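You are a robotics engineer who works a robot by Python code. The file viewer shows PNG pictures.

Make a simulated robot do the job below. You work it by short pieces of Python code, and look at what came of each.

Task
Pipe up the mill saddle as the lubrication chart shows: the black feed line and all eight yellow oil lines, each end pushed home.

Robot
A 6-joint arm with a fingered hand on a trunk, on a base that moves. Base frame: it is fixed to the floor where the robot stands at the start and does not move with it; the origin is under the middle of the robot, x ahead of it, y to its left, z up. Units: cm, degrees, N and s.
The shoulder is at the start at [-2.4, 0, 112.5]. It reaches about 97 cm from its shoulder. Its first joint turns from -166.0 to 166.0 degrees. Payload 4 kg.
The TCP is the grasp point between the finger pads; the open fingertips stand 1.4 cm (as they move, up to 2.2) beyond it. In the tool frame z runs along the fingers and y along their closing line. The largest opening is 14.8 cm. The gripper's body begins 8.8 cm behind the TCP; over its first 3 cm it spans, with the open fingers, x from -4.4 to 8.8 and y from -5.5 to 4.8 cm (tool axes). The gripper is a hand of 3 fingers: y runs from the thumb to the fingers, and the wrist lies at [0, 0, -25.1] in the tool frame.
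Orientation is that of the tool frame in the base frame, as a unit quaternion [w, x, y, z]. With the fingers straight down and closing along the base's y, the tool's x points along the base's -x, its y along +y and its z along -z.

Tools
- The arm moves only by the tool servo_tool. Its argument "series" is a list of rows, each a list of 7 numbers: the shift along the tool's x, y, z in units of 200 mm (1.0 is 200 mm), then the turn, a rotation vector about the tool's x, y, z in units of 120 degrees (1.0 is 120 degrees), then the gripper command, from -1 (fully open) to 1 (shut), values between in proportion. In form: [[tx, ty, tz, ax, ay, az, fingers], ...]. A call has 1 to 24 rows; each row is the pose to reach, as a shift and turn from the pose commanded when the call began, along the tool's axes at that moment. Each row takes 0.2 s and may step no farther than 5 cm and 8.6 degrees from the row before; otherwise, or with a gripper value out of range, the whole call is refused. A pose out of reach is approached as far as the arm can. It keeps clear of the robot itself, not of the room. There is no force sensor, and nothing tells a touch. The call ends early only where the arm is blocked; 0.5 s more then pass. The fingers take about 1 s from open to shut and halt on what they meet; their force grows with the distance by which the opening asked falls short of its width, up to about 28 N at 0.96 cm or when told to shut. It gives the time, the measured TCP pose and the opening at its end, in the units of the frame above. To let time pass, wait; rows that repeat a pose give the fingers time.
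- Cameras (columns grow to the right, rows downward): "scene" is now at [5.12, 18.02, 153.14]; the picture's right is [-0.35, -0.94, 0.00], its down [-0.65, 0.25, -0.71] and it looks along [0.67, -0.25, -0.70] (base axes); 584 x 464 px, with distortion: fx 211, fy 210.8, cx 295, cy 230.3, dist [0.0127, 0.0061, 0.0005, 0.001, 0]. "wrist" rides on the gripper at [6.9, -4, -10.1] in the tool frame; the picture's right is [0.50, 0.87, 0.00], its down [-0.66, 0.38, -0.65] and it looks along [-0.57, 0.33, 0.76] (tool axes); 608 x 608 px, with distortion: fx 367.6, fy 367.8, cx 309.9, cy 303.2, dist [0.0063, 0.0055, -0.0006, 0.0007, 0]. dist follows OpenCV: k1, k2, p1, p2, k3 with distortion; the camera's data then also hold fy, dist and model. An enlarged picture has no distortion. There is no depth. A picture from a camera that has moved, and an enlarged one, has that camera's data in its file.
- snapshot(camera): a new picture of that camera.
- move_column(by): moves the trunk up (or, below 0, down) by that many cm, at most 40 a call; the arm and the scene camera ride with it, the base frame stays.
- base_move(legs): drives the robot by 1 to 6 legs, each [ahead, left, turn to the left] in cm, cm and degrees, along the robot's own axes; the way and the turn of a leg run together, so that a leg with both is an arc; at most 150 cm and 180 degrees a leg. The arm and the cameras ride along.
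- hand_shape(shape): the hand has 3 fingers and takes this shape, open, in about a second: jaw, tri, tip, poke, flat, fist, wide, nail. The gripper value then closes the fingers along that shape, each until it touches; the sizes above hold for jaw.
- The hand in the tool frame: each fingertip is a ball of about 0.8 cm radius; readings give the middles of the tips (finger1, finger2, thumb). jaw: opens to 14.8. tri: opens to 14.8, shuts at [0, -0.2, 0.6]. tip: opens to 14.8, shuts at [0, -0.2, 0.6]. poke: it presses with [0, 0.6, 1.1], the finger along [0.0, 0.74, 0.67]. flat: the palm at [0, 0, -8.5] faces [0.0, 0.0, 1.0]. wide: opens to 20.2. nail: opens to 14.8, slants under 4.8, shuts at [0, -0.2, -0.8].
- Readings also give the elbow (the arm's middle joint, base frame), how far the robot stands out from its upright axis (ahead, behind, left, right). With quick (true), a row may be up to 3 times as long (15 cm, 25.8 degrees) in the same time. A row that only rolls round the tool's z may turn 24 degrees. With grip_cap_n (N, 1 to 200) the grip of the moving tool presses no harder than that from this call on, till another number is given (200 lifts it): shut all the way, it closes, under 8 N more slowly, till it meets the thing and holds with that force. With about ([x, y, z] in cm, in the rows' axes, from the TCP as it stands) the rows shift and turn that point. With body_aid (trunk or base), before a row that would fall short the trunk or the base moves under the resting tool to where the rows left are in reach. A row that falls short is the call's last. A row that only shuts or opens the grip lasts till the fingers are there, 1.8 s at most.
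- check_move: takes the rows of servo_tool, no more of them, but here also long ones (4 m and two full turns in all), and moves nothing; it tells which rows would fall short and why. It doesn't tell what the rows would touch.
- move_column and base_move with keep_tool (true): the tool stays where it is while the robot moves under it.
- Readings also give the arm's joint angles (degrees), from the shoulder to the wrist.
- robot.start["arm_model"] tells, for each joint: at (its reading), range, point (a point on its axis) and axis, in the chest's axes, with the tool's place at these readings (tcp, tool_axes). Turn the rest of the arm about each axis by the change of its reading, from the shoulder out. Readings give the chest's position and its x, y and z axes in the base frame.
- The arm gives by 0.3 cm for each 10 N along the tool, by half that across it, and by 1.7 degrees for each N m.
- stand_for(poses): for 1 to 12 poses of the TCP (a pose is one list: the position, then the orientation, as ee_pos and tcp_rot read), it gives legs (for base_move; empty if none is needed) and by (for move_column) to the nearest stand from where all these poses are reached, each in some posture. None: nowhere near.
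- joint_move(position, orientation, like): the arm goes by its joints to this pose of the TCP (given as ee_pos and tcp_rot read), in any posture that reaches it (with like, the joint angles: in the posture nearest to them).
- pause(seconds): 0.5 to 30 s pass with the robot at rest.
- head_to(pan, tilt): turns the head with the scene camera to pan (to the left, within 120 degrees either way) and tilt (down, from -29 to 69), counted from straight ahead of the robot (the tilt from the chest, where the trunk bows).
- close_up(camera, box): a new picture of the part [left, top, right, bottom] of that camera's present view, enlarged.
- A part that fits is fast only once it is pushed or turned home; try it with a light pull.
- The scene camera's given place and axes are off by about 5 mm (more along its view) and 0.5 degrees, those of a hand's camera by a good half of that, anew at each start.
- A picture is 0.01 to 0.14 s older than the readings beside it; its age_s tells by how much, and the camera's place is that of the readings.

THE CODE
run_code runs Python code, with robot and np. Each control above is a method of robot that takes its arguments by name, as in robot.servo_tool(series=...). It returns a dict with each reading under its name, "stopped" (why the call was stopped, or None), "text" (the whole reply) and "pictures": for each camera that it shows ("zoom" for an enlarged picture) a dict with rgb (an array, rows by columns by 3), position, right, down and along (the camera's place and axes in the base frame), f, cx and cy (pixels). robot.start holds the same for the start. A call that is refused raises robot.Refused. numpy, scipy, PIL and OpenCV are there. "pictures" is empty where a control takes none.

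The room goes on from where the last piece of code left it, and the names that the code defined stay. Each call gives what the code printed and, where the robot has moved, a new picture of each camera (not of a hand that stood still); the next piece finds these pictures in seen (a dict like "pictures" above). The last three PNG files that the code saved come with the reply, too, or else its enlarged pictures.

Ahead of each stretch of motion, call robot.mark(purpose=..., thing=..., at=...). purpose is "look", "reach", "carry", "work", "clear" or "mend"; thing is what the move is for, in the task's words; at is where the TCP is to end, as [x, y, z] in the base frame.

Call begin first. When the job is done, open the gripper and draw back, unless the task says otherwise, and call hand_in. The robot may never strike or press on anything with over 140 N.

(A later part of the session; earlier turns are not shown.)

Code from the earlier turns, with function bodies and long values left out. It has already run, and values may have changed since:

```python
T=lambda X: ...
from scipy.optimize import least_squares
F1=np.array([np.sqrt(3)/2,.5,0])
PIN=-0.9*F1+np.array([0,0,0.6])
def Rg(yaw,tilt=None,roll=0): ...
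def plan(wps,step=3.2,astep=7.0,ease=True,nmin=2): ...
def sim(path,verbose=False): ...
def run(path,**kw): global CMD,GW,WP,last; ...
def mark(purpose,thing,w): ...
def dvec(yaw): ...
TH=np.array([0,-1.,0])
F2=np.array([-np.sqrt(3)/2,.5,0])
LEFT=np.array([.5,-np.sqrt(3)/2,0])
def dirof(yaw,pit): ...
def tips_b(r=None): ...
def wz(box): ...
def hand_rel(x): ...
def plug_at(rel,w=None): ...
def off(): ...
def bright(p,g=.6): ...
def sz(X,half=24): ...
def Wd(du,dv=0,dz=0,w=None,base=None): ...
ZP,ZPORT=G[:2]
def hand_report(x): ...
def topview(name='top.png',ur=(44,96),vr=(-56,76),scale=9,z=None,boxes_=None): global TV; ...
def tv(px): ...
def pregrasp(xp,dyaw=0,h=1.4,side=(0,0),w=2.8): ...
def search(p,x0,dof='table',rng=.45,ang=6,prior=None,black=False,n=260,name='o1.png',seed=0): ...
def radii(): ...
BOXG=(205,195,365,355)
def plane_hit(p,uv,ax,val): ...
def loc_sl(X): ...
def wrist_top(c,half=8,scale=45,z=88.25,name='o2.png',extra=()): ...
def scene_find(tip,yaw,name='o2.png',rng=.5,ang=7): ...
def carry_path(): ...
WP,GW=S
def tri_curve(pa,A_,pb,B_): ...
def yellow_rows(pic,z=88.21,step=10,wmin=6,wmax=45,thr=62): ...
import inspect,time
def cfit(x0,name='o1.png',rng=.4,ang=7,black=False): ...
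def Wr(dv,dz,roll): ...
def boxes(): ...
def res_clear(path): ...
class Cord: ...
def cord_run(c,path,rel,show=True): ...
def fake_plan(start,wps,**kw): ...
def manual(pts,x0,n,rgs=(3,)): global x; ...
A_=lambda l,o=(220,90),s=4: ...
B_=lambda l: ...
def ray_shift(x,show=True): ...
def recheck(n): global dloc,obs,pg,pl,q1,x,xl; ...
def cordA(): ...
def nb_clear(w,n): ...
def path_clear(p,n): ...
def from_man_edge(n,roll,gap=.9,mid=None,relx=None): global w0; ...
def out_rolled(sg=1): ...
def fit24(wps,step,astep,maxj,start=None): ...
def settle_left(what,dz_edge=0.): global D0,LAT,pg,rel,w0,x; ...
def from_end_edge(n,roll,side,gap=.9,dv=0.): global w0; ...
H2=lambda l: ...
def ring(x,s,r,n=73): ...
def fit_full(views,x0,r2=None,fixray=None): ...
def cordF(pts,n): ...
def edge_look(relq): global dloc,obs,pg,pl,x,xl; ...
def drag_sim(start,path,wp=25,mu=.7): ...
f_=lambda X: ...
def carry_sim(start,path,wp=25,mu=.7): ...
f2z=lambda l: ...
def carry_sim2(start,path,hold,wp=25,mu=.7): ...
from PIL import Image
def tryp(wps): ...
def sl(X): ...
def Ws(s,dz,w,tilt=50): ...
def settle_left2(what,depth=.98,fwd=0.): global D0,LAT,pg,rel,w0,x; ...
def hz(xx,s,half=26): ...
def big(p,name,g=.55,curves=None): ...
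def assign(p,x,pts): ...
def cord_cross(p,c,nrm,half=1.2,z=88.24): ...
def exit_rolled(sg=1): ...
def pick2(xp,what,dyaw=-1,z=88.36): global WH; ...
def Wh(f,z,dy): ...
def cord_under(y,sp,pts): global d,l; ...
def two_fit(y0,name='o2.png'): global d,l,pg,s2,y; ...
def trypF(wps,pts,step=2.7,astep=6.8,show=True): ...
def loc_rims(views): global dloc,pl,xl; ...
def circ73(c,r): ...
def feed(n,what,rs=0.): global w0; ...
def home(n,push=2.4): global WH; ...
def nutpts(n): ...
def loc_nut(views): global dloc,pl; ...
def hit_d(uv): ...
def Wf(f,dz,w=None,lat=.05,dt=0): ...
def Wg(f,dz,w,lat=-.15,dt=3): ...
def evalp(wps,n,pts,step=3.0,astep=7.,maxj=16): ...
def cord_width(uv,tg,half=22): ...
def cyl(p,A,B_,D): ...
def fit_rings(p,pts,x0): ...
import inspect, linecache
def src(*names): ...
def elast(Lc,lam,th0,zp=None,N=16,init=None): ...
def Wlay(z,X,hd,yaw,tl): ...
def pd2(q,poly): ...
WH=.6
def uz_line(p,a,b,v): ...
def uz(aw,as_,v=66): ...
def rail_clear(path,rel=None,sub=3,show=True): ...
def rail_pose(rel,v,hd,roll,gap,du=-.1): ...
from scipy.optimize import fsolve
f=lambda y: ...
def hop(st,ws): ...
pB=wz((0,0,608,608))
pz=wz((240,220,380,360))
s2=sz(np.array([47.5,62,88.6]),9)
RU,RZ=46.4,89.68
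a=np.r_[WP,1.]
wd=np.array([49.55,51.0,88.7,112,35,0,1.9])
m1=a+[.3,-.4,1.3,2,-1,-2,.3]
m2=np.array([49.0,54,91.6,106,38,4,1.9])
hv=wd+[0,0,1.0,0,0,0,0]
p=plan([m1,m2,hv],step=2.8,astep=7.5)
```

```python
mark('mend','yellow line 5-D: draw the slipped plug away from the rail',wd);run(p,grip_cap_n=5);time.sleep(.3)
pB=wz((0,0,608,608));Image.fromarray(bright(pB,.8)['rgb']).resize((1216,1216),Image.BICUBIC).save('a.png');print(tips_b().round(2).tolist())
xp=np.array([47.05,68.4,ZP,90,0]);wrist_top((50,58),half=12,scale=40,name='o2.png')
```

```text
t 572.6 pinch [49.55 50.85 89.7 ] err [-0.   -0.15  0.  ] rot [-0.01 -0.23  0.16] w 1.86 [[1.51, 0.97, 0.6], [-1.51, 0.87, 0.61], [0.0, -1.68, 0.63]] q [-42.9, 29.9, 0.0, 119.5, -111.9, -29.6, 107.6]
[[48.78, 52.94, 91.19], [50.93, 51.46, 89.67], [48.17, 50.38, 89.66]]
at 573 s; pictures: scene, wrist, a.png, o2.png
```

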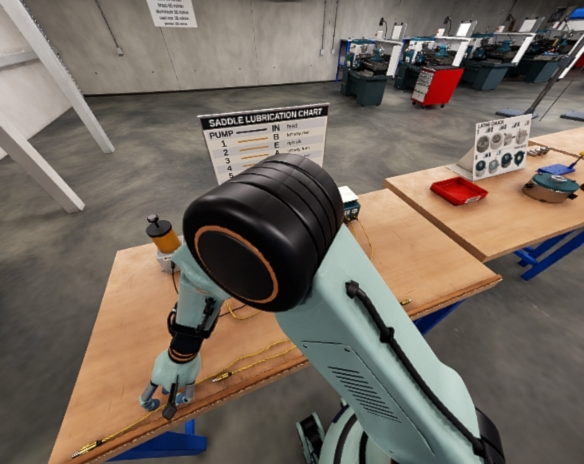

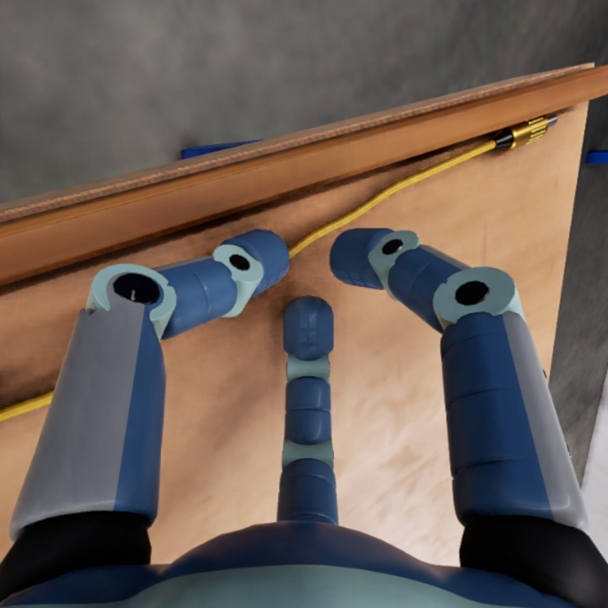

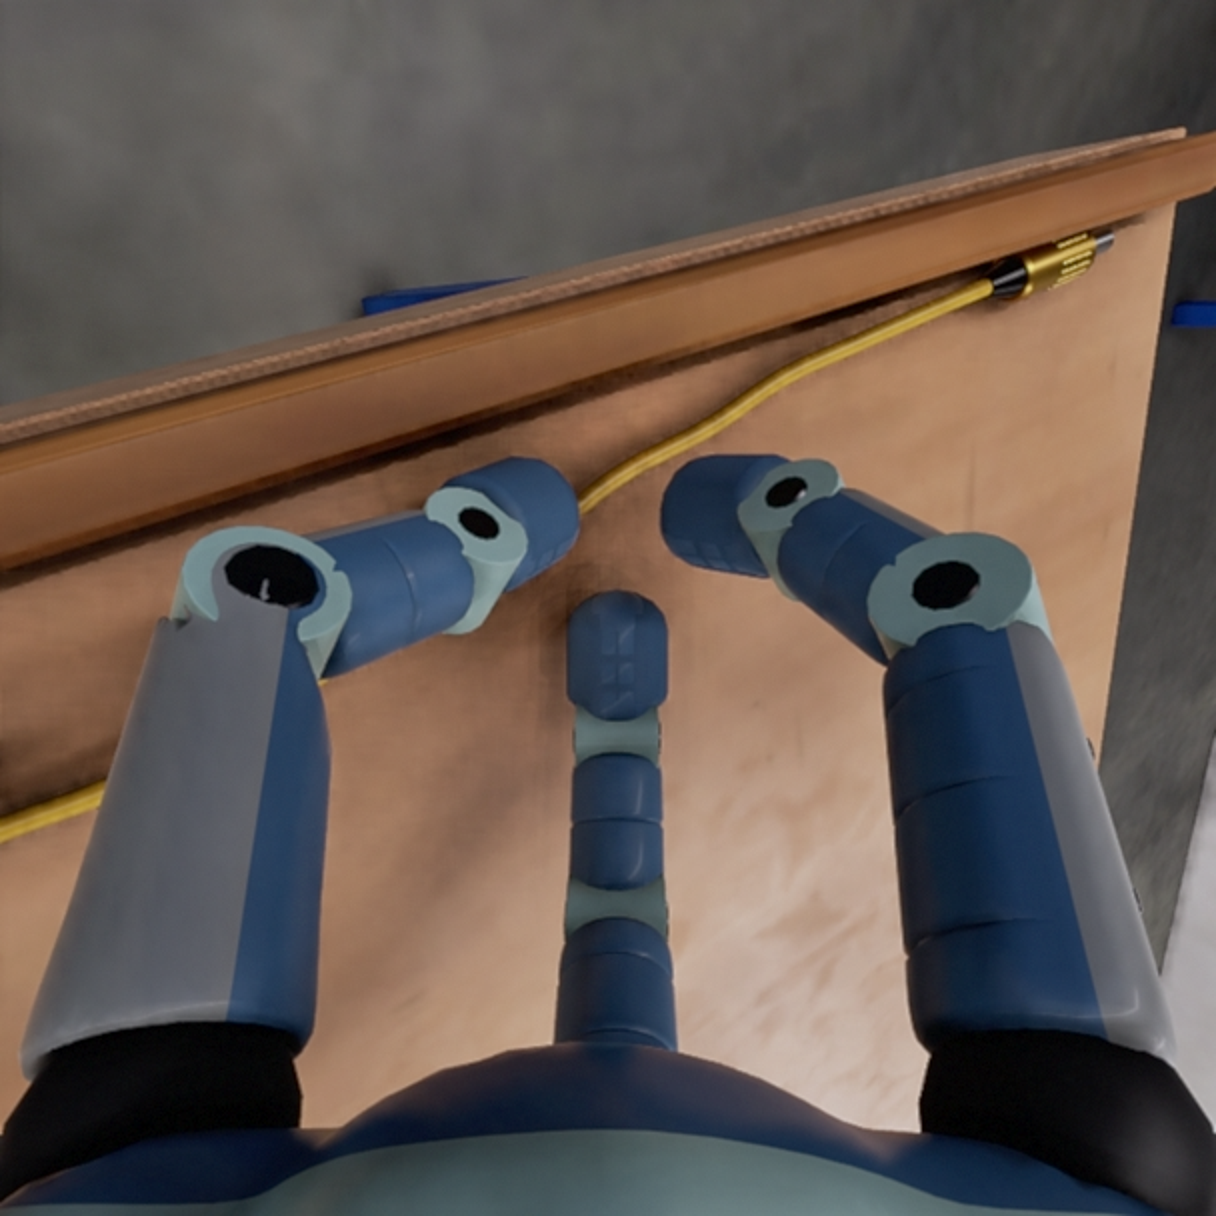

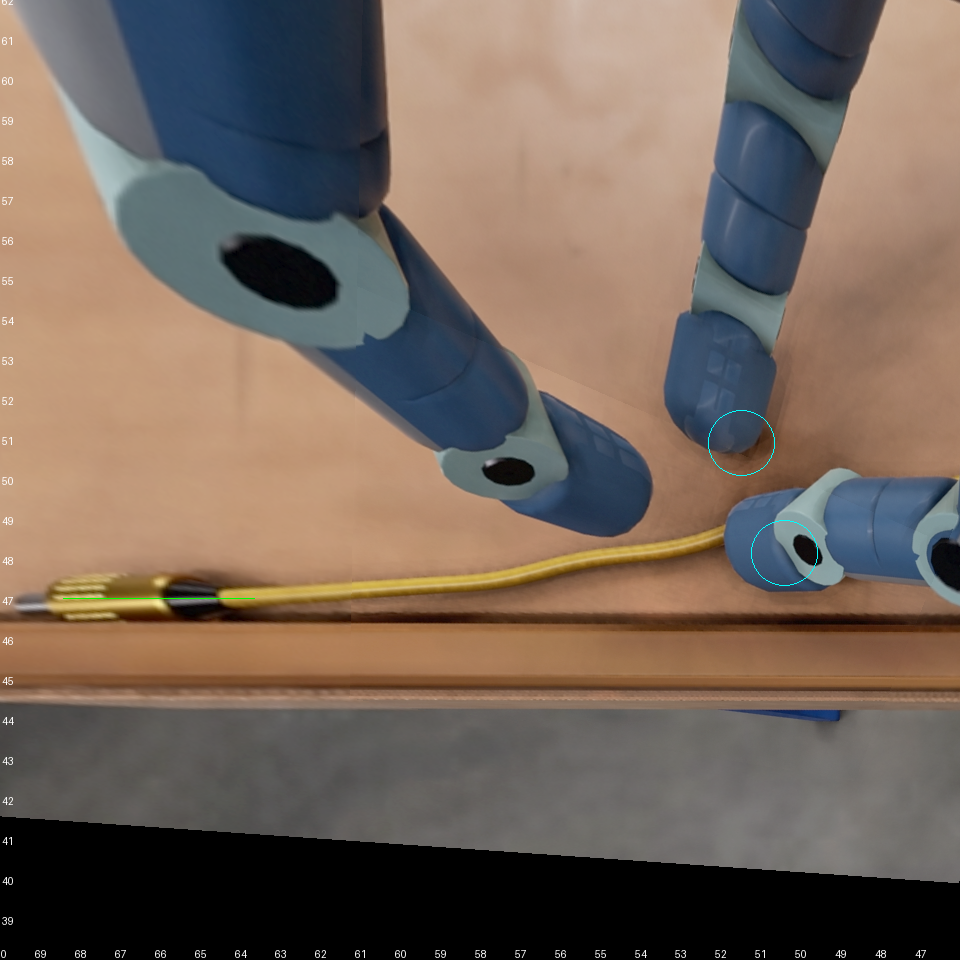

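```python
pe=wz((552,52,608,108));big(pe,'o1.png',.9);print(T(pe['position']).round(2))
```

```text
[ 43.5   46.34 101.59]
at 573 s; pictures: o1.png
```

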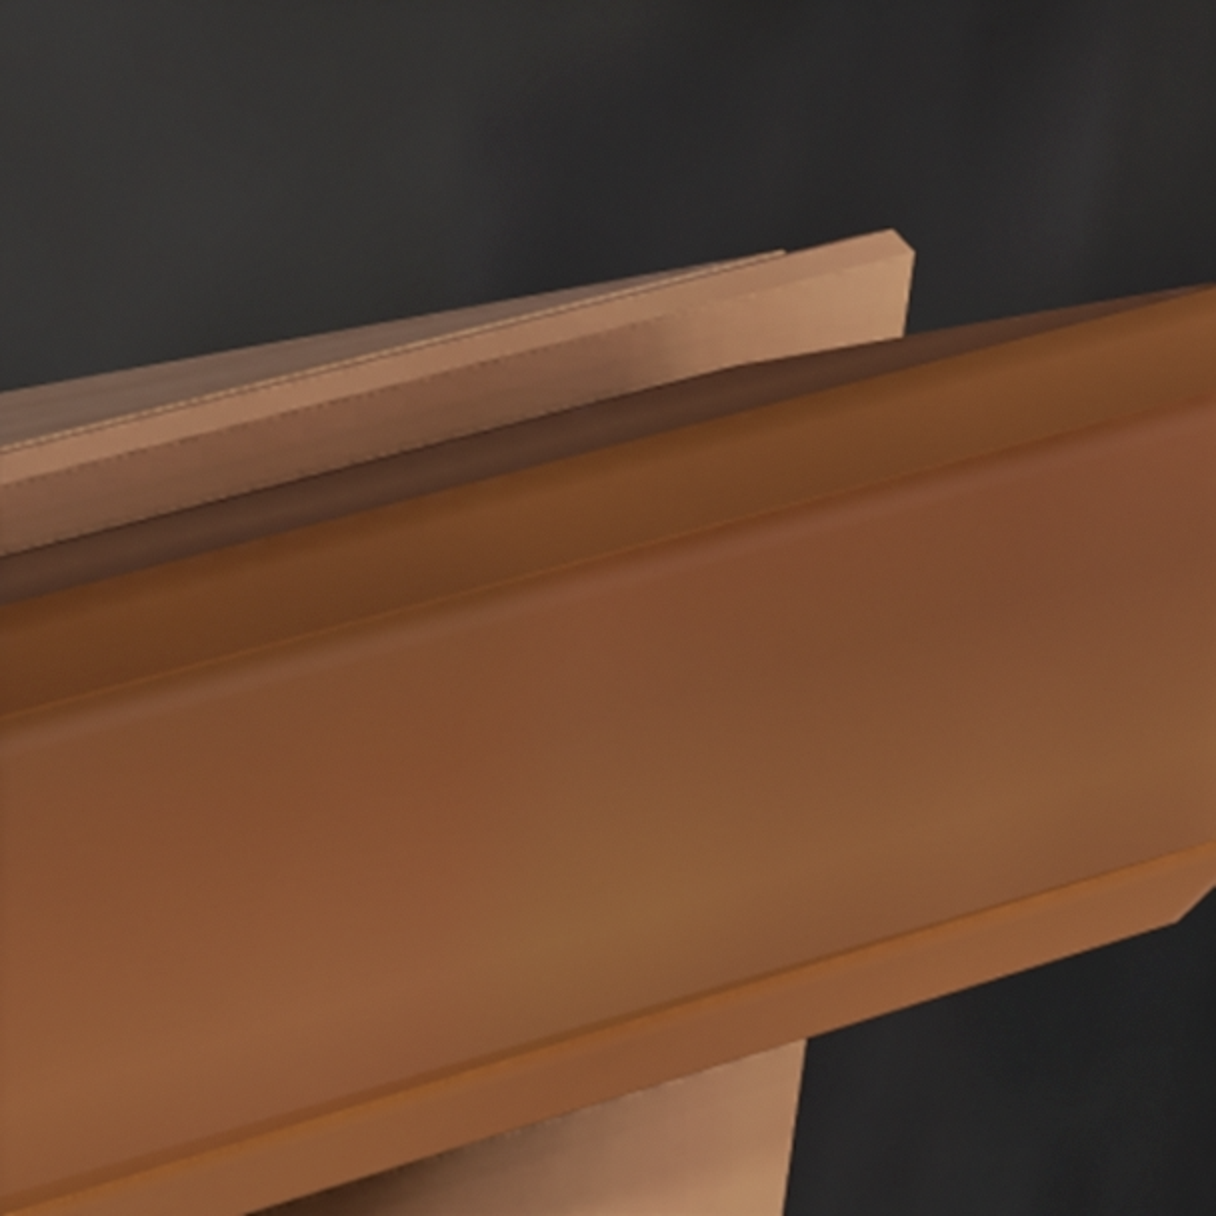

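```python
cam3=T(pe['position']);e3=np.array([plane_hit(pe,q,2,88.) for q in H2([(1178,921),(735,367),(914,252),(806,1040),(783,1216)])]);print(e3.round(2).tolist())
vb=e3[2:,1].mean()
f=lambda y:[(72.96-y[1]-61.56)*13.92/(13.92-y[0])+61.56-72.97,(vb-y[1]-cam3[1])*(cam3[2]-88)/(cam3[2]-88-y[0])+cam3[1]-e3[0,1]]
hh,gg=fsolve(f,[1.2,1]);print('lower bevel height',hh,gg,'base corner',plane_hit(pe,(367,183),1,vb-gg).round(2))
wd=np.array([49.45,51.1,88.68,112,35,0,1.9]);w0=wd
rows=[Wd(-.05,0,.45),Wd(0,0,0),Wd(.5,.15,0),Wd(1.5,.5,0),Wd(2.7,1.0,0),Wd(3.9,1.7,0),Wd(4.9,2.5,0),Wd(5.4,3.0,0)]
mark('mend','yellow line 5-D: draw the slipped plug away from the rail',rows[-1]);run(rows,grip_cap_n=5);time.sleep(.5);print(tips_b().round(2).tolist())
wrist_top((53,58),half=12,scale=40,name='o2.png')
```

```text
[[46.54, 74.91, 88.0], [44.84, 72.29, 88.0], [44.68, 73.06, 88.0], [46.54, 73.08, 88.0], [46.97, 73.1, 88.0]]
lower bevel height 1.4170000923352133 1.1514921733880326 base corner [44.82 71.93 88.19]
t 574.6 pinch [54.69 53.9  88.91] err [-0.16 -0.2   0.23] rot [-0.3   0.27  0.23] w 1.95 [[1.51, 0.97, 0.6], [-1.55, 0.89, 0.62], [-0.07, -1.82, 0.65]] q [-41.2, 36.0, 0.0, 106.8, -122.6, -33.9, 118.8]
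[[53.94, 55.99, 90.4], [56.11, 54.51, 88.84], [53.27, 53.3, 88.79]]
at 575 s; pictures: scene, wrist, o2.png
```

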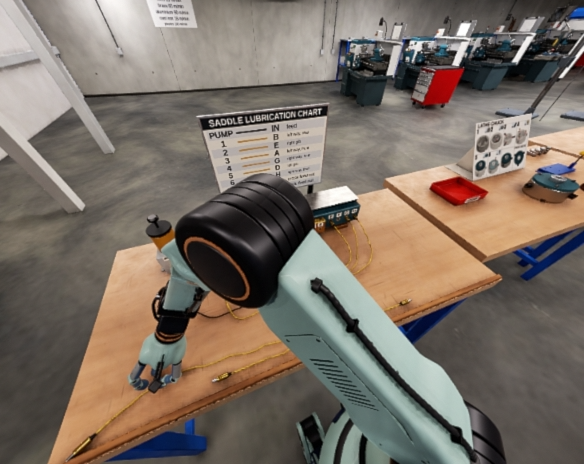

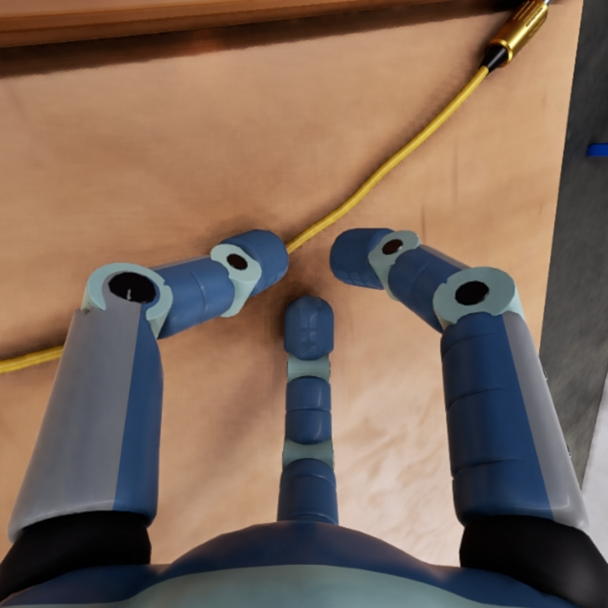

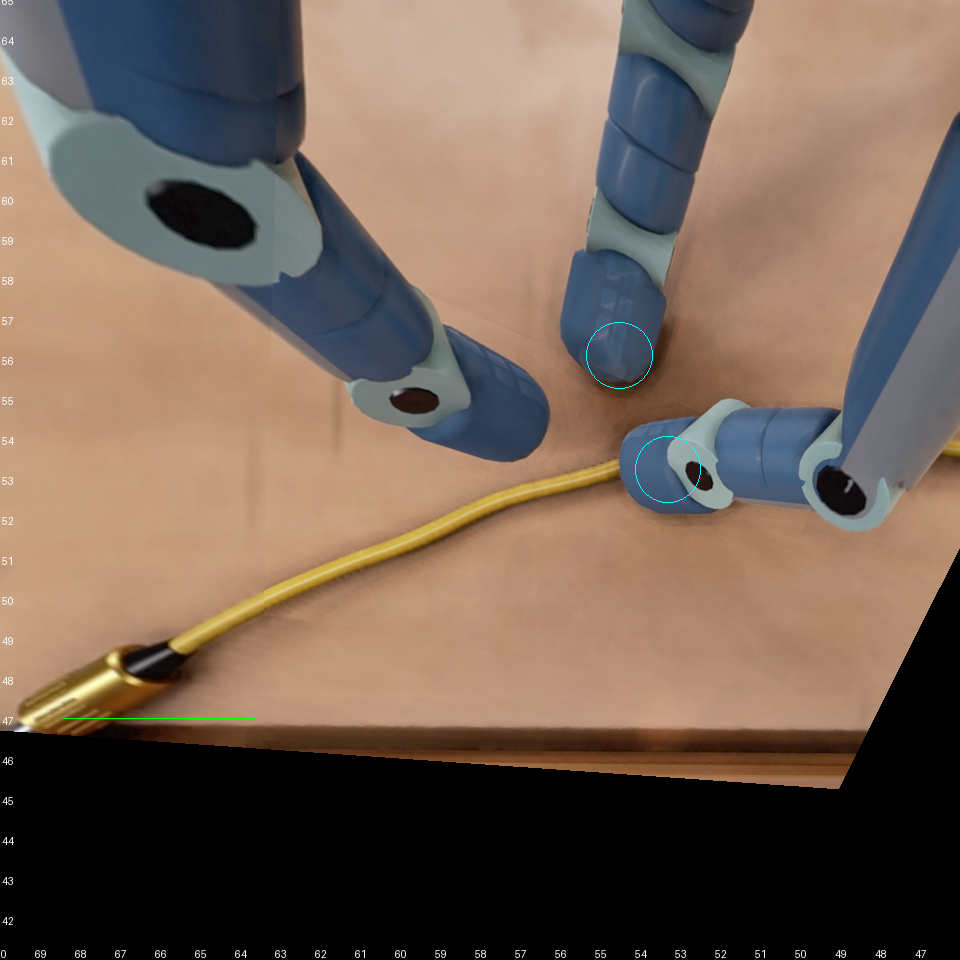

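```python
RZ=89.62;w0=np.r_[WP,GW]
rows=[Wd(.45,-.45,0),Wd(1.2,-1.4,0),Wd(2.0,-2.5,0),Wd(2.5,-3.2,0)]
run(rows,grip_cap_n=5);time.sleep(.5);print(tips_b().round(2).tolist())
wrist_top((54,58),half=12,scale=40,name='o2.png')
```

```text
t 575.8 pinch [57.15 50.98 88.92] err [-0.2   0.08  0.24] rot [0.14 0.12 0.08] w 1.81 [[1.51, 0.97, 0.6], [-1.55, 0.89, 0.62], [0.02, -1.46, 0.51]] q [-36.6, 35.7, 0.0, 107.0, -123.5, -36.2, 115.7]
[[56.4, 53.07, 90.42], [58.57, 51.59, 88.85], [55.93, 50.61, 89.05]]
at 576 s; pictures: scene, wrist, o2.png
```

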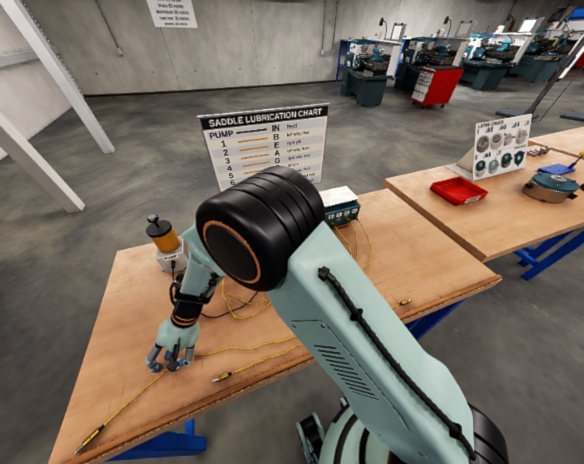

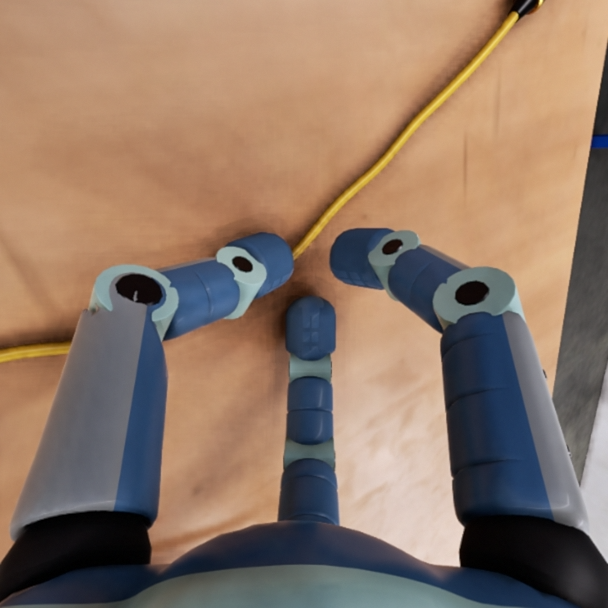

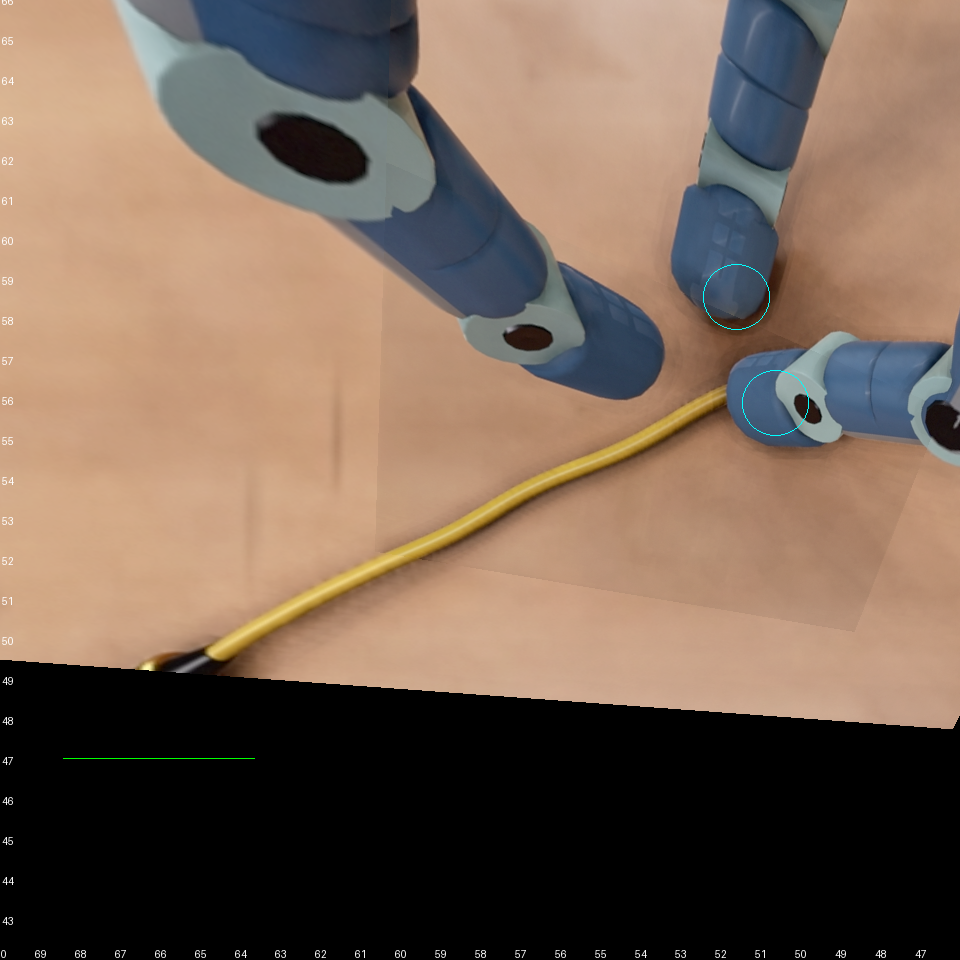

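```python
xs=scene_find((47.4,68.2),120,name='o1.png',rng=.7,ang=8)
TILT=52.;APIN=3.25;hov=pregrasp(xs,dyaw=1,h=1.5,w=2.2);a=np.r_[WP,GW]
p=plan([a+[-.15,.2,1.2,0,1,0,.2],a*.35+hov*.65+[0,0,1.2,0,0,0,.1],hov],step=2.8,astep=7);print(sim(p));wg=hov.copy();wg[2]=88.45;wg[6]=2.0;rail_clear(np.vstack([p,wg]))
```

```text
plug [ 47.28  68.16  88.63 121.3    0.  ] score 1.2 1.2 res 0.66
{'n': 8, 'err': np.float64(0.0), 'maxstep': np.float64(4.0), 'j6': (-47, -37), 'j4': 107, 'end': array([ -47.,   46.,    0.,   95., -107.,  -47.,  105.])}
((7.77, 'th', 6), (0.25, 'f2', 0), 9)
((6.95, 'th', 2), (1.1, 'f2', 0), 9)
((5.74, 'th', 2), (1.73, 'f2', 0), 9)
((4.54, 'th', 2), (1.93, 'f2', 0), 9)
((3.34, 'th', 2), (2.02, 'f2', 0), 9)
((2.08, 'th', 2), (1.89, 'f2', 0), 9)
((0.86, 'th', 2), (1.51, 'f2', 0), 9)
((0.42, 'th', 2), (1.35, 'f2', 0), 9)
((0.18, 'th', 2), (-0.29, 'f2', 0), 9)
at 576 s; pictures: o1.png
```

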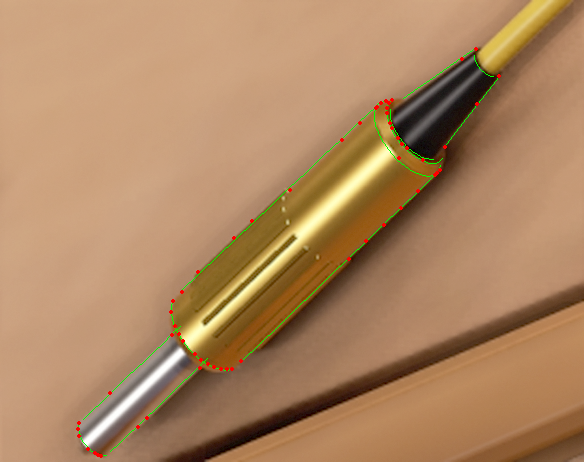

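```python
mark('mend','yellow line 5-D: pick the slipped plug up again',hov);run(p,grip_cap_n=5);time.sleep(.3)
pg=wz(BOXG);xp=search(pg,xs,rng=.5,ang=6,n=400);print(off().round(2));hand_report(xp)
pB=wz((0,0,608,608));Image.fromarray(bright(pB,.8)['rgb']).resize((1216,1216),Image.BICUBIC).save('a.png')
```

```text
t 578.3 pinch [48.86 65.32 90.06] err [-0.12 -0.06 -0.06] rot [-0.01  0.2  -0.01] w 2.09 [[1.65, 0.88, 0.59], [-1.59, 0.97, 0.56], [0.01, -1.84, 0.55]] q [-47.4, 45.7, 0.0, 95.5, -106.8, -46.9, 104.8]
plug [ 47.29  68.06  88.63 121.24   0.  ] score 1.08 1.06 res 0.63
[-0.06 -0.05 -0.  ]
f1 [1.43 0.18 3.58] | f2 [ 3.12 -1.55  1.42] | th [3.2  1.68 1.41] rel tilt 52.1 rel yaw -1.1
at 578 s; pictures: scene, wrist, o1.png, a.png
```

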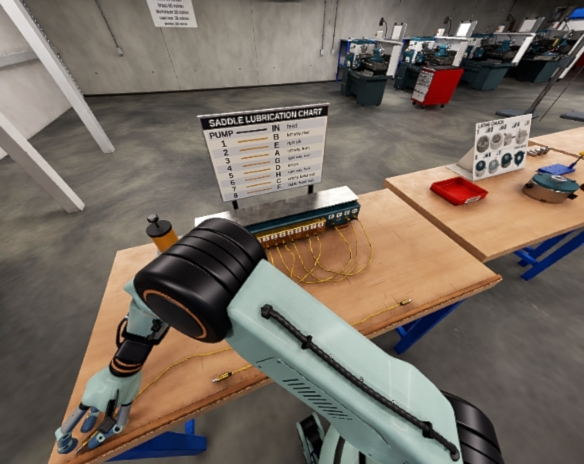

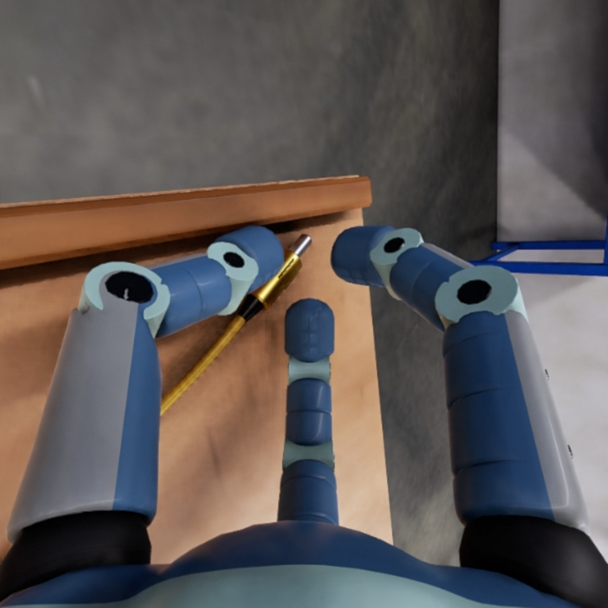

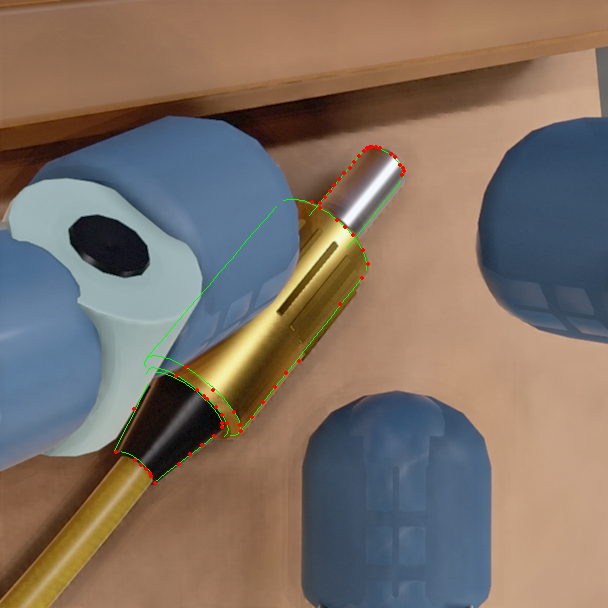

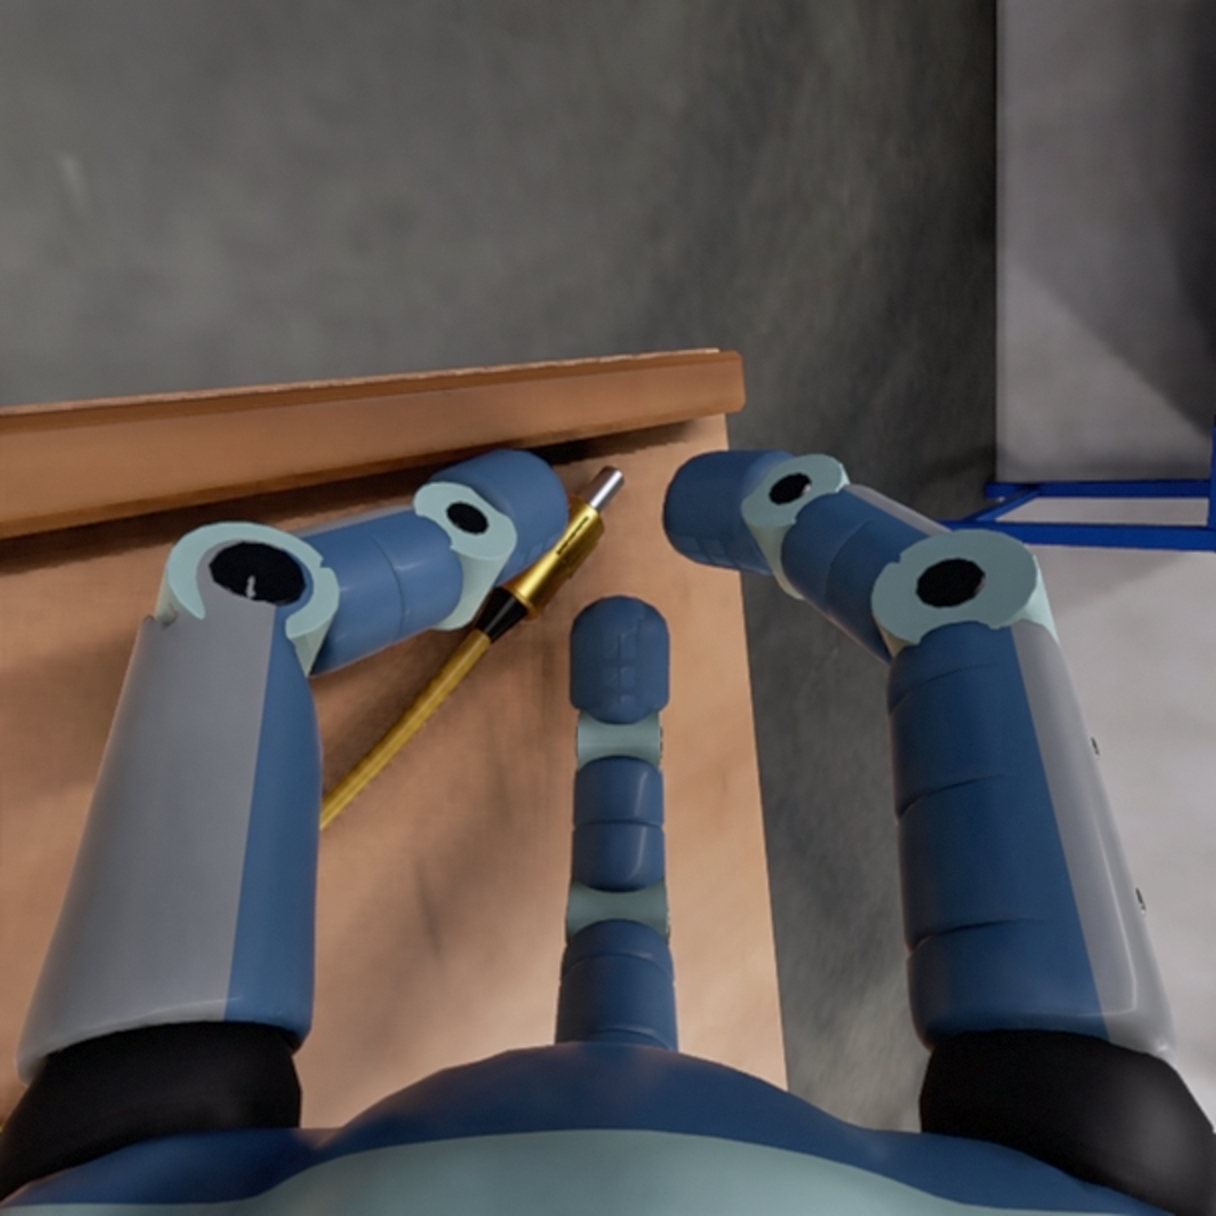

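```python
CAP=5;APIN=3.25;pick2(xp,'yellow line 5-D: first plug',dyaw=0,z=88.45);time.sleep(.2)
pg=wz(BOXG);x=search(pg,xp,rng=.25,ang=4);hand_report(x)
relq=hand_rel(x);st=np.r_[WP,WH]
def rail_pose(rel,v,hd,roll,gap,du=-.1):
    ax=np.array([RU+du,v,RZ+.63+gap])
    def f(y):
        x=plug_at(rel,[y[0],y[1],y[2],y[3],y[4],roll]);return np.r_[x[:3]-3.2*dirof(x[3],x[4])-ax,(x[3]-hd)/10,x[4]/10]
    return np.r_[least_squares(f,np.r_[ax,hd,TILT]).x,roll,WH]
def hop(st,ws,zt=.85):
    f=lambda s,z,r:np.r_[st[:2]+(ws[:2]-st[:2])*s,z,st[3:5]+(ws[3:5]-st[3:5])*r,ws[5]*r,WH]
    return np.array([f(0,st[2]+1.3,.12),f(.14,ws[2]+zt-.1,.42),f(.75,ws[2]+zt,.72),f(1,ws[2]+.45,1),ws])
ws=rail_pose(relq,65.6,110,22,.05,du=-.2)
def down_of(w): R=Rg(w[3],w[4],w[5]);l=R@LEFT;return -np.cross(dvec(w[3]),l)
DN=down_of(ws);p=hop(st,ws);pr_=np.array([ws+np.r_[DN*s,0,0,2*s/.75,0] for s in(.3,.6,.8)]);print(DN.round(2),p.round(2),sim(np.vstack([p,pr_])));rail_clear(np.vstack([p,pr_]),relq)
```

```text
t 579.7 pinch [48.91 65.12 88.54] err [-0.1  -0.19  0.09] rot [ 0.2   0.23 -0.02] w 1.56 [[0.73, 0.45, 0.19], [-1.14, 0.91, 0.48], [0.07, -1.21, 0.35]] q [-47.1, 47.3, 0.0, 95.8, -104.4, -46.2, 102.2]
radii [0.86 1.46 1.21] [[48.53, 65.8, 90.14], [49.99, 65.96, 88.86], [47.96, 64.6, 88.94]]
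plug [ 47.16  68.01  88.63 124.28   0.  ] score 0.96 0.96 res 0.63
f1 [2.59 0.12 1.51] | f2 [ 3.28 -1.18  0.24] | th [3.26 1.26 0.31] rel tilt 52.3 rel yaw 3.0
[-0.36 -0.11 -0.93] [[ 49.01  65.31  89.75 119.5   51.89   2.64   1.  ]
 [ 48.6   65.32  91.04 115.14  51.61   9.24   1.  ]
 [ 46.82  65.36  91.14 110.78  51.32  15.84   1.  ]
 [ 46.09  65.38  90.74 106.71  51.06  22.     1.  ]
 [ 46.09  65.38  90.29 106.71  51.06  22.     1.  ]] {'n': 8, 'err': np.float64(0.0), 'maxstep': np.float64(9.8), 'j6': (-49, -46), 'j4': 98, 'end': array([ -48.,   47.,    0.,   97., -103.,  -49.,  129.])}
((0.28, 'th', 2), (0.22, 'f2', 0), 0.96)
((0.63, 'th', 2), (1.43, 'f2', 0), 1.03)
((1.12, 'th', 0), (1.97, 'f2', 2), 0.91)
((0.36, 'f2', 0), (1.3, 'f2', 2), 0.5)
((0.11, 'f2', 0), (0.85, 'f2', 2), 0.05)
((-0.07, 'f2', 0), (0.54, 'f2', 2), -0.23)
((-0.18, 'f2', 0), (0.23, 'f2', 2), -0.51)
((-0.26, 'f2', 0), (0.02, 'f2', 2), -0.63)
at 580 s; pictures: scene, wrist, o1.png
```

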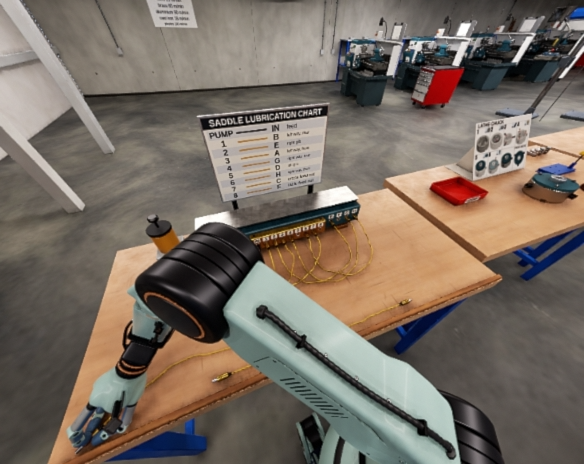

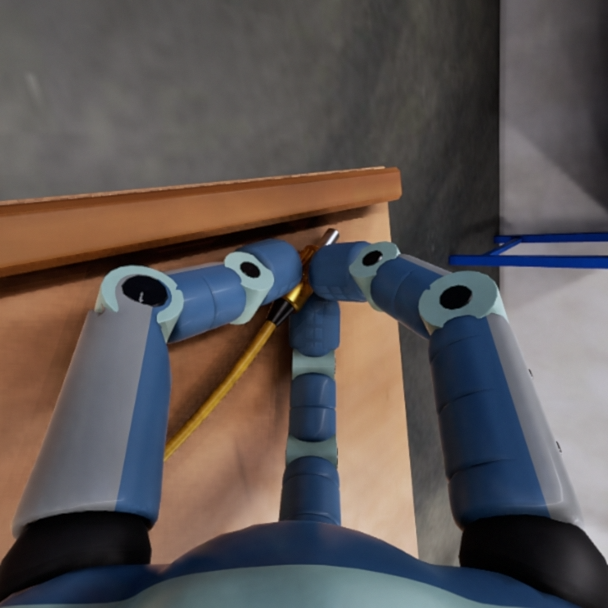

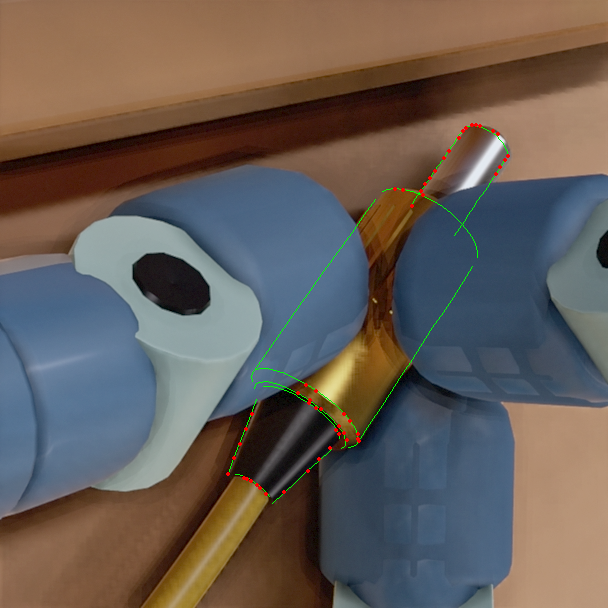

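```python
ws=rail_pose(relq,65.6,111,22,.0,du=-.03)
def hop(st,ws,zt=.85):
    f=lambda s,z,r:np.r_[st[:2]+(ws[:2]-st[:2])*s,z,st[3:5]+(ws[3:5]-st[3:5])*r,ws[5]*r,WH]
    return np.array([f(0,st[2]+1.9,.2),f(.4,ws[2]+zt,.5),f(.95,ws[2]+zt-.15,.8),ws])
DN=down_of(ws);p=hop(st,ws);pr_=np.array([ws+np.r_[DN*s,0,0,2*s/.75,0] for s in(.3,.6,.8)]);rail_clear(np.vstack([p,pr_]),relq)
mark('carry','yellow line 5-D: first plug, on to the rail',ws);run(p,grip_cap_n=5);print(radii(),tips_b().round(2).tolist())
pg=wz(BOXG);x=cfit(plug_at(relq),rng=.35,ang=6)
```

```text
((0.28, 'th', 2), (0.41, 'f2', 0), 0.97)
((0.87, 'th', 1), (1.79, 'f2', 1), 1.0)
((0.78, 'f2', 0), (1.69, 'f2', 2), 0.71)
((0.25, 'f2', 0), (0.8, 'f2', 2), 0.0)
((0.1, 'f2', 0), (0.49, 'f2', 2), -0.28)
((-0.09, 'th', 0), (0.18, 'f2', 2), -0.56)
((-0.26, 'th', 0), (-0.03, 'f2', 2), -0.63)
t 580.9 pinch [46.18 65.41 90.22] err [-0.08  0.03 -0.02] rot [-0.04  0.11  0.32] w 1.31 [[0.9, 0.48, 0.37], [-0.98, 0.84, 0.47], [-0.03, -1.42, 0.52]] q [-48.4, 46.3, 0.0, 96.5, -104.8, -49.1, 129.0]
[1.02 1.29 1.42] [[46.4, 66.59, 91.71], [47.33, 66.02, 90.14], [45.14, 65.14, 90.8]]
plug [ 45.09  68.67  90.24 109.62   1.03] score 1.06 1.02 res 0.56
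centred [ 45.08  68.61  90.36 109.62   1.03]
f1 [2.32 0.01 1.5 ] | f2 [ 3.2  -1.22  0.32] | th [3.28 1.22 0.05] rel tilt 50.7 rel yaw 1.9
at 581 s; pictures: scene, wrist, o1.png
```

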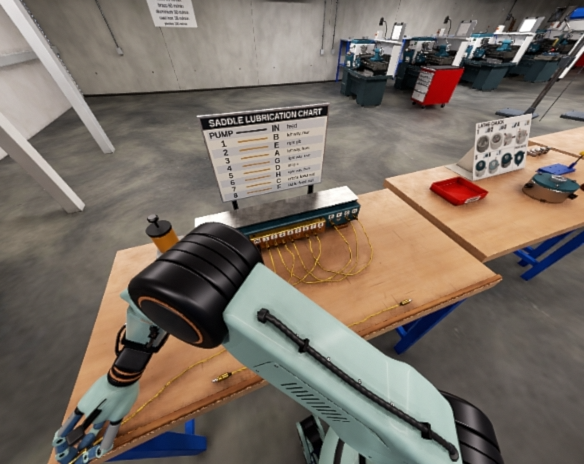

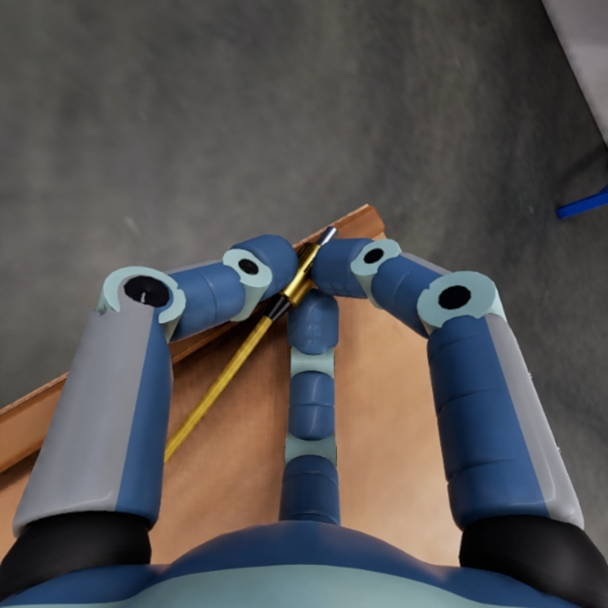

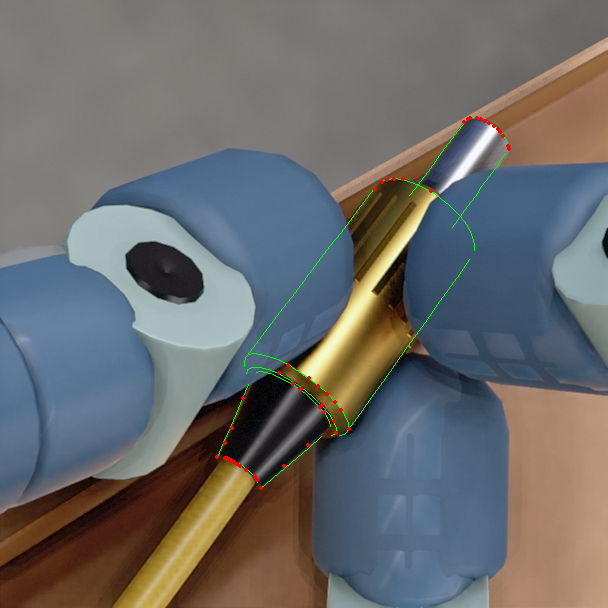

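```python
w0=np.r_[WP,WH]
def Wpr(s,D=.75,du=.05,dr=5,dt=-1.5): w=Wd(du*s,0,-D*s);w[5]+=dr*min(1,1.3*s);w[4]+=dt*s;return w
rows=np.array([Wpr(s) for s in(.35,.7,1)]);rail_clear(rows)
mark('work','yellow line 5-D: settle plug in the grip',rows[-1]);run(rows,grip_cap_n=1);print(radii(),tips_b().round(2).tolist());time.sleep(.5)
pg=wz(BOXG);x=cfit(x+[.25,.1,-.05,0,0],rng=.3,ang=6);print(hand_rel(x))
```

```text
((0.21, 'f2', 0), (0.45, 'f2', 2), 9)
((-0.0, 'th', 0), (0.1, 'f2', 2), 9)
((-0.22, 'th', 0), (-0.13, 'f2', 2), 9)
t 582.0 pinch [46.46 65.26 89.61] err [ 0.15 -0.12  0.12] rot [ 0.24  0.2  -0.15] w 1.42 [[1.31, 0.63, 0.53], [-1.06, 0.72, 0.7], [0.05, -1.49, 0.65]] q [-47.6, 48.6, 0.0, 92.9, -108.8, -52.4, 136.0]
[1.45 1.28 1.49] [[46.7, 66.9, 91.26], [47.41, 65.91, 89.22], [45.32, 65.1, 90.28]]
plug [ 45.11  68.6   90.27 115.78   2.  ] score 1.06 1.04 res 0.58
centred [ 45.11  68.61  90.26 115.78   2.  ]
f1 [ 2.19 -0.12  1.27] | f2 [ 3.46 -1.21 -0.41] | th [ 3.24  1.25 -0.49] rel tilt 51.8 rel yaw 8.1
(array([1.815, 0.436, 2.991]), array([0.601, 0.184, 0.778]))
at 582 s; pictures: scene, wrist, o1.png
```

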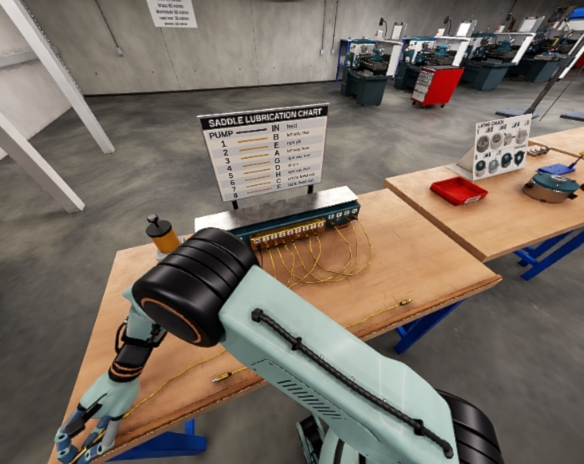

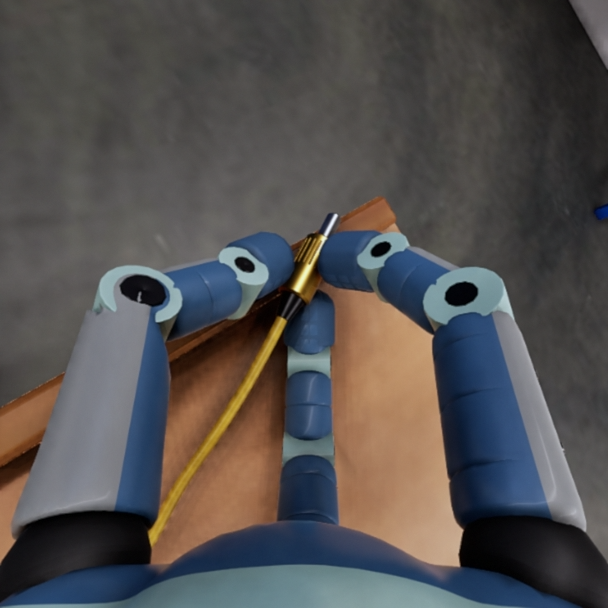

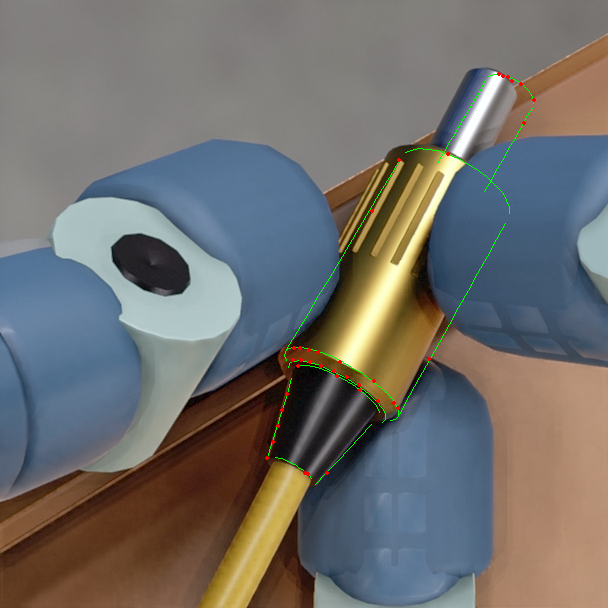

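```python
x=cfit(x+[-.15,0,0,3,0],rng=.2,ang=4,name='o2.png')
w0=np.r_[WP,WH];r1=Wd(0,0,.03);r1[3]+=7
run([r1],grip_cap_n=1);pg=wz(BOXG);x=cfit(x,rng=.2,ang=5,name='o1.png');print(radii())
```

```text
plug [ 44.92  68.54  90.14 118.57   1.41] score 1.17 1.15 res 0.7
centred [ 44.92  68.55  90.13 118.57   1.41]
f1 [ 2.27 -0.14  1.41] | f2 [ 3.53 -1.19 -0.31] | th [ 3.21  1.26 -0.39] rel tilt 53.6 rel yaw 10.3
t 582.7 pinch [46.41 65.34 89.67] err [ 0.1  -0.04  0.15] rot [ 0.14  0.39 -0.11] w 1.25 [[1.32, 0.71, 0.63], [-1.06, 0.72, 0.7], [0.05, -1.49, 0.65]] q [-47.5, 51.1, 0.0, 86.6, -116.3, -57.9, 139.2]
plug [ 44.56  68.56  90.17 124.64   1.74] score 1.14 1.15 res 0.71
centred [ 44.58  68.48  90.33 124.64   1.74]
f1 [ 2.15 -0.21  1.24] | f2 [ 3.52 -1.2  -0.44] | th [ 3.23  1.26 -0.52] rel tilt 52.9 rel yaw 9.6
[1.5  1.28 1.49]
at 583 s; pictures: scene, wrist, o2.png, o1.png
```

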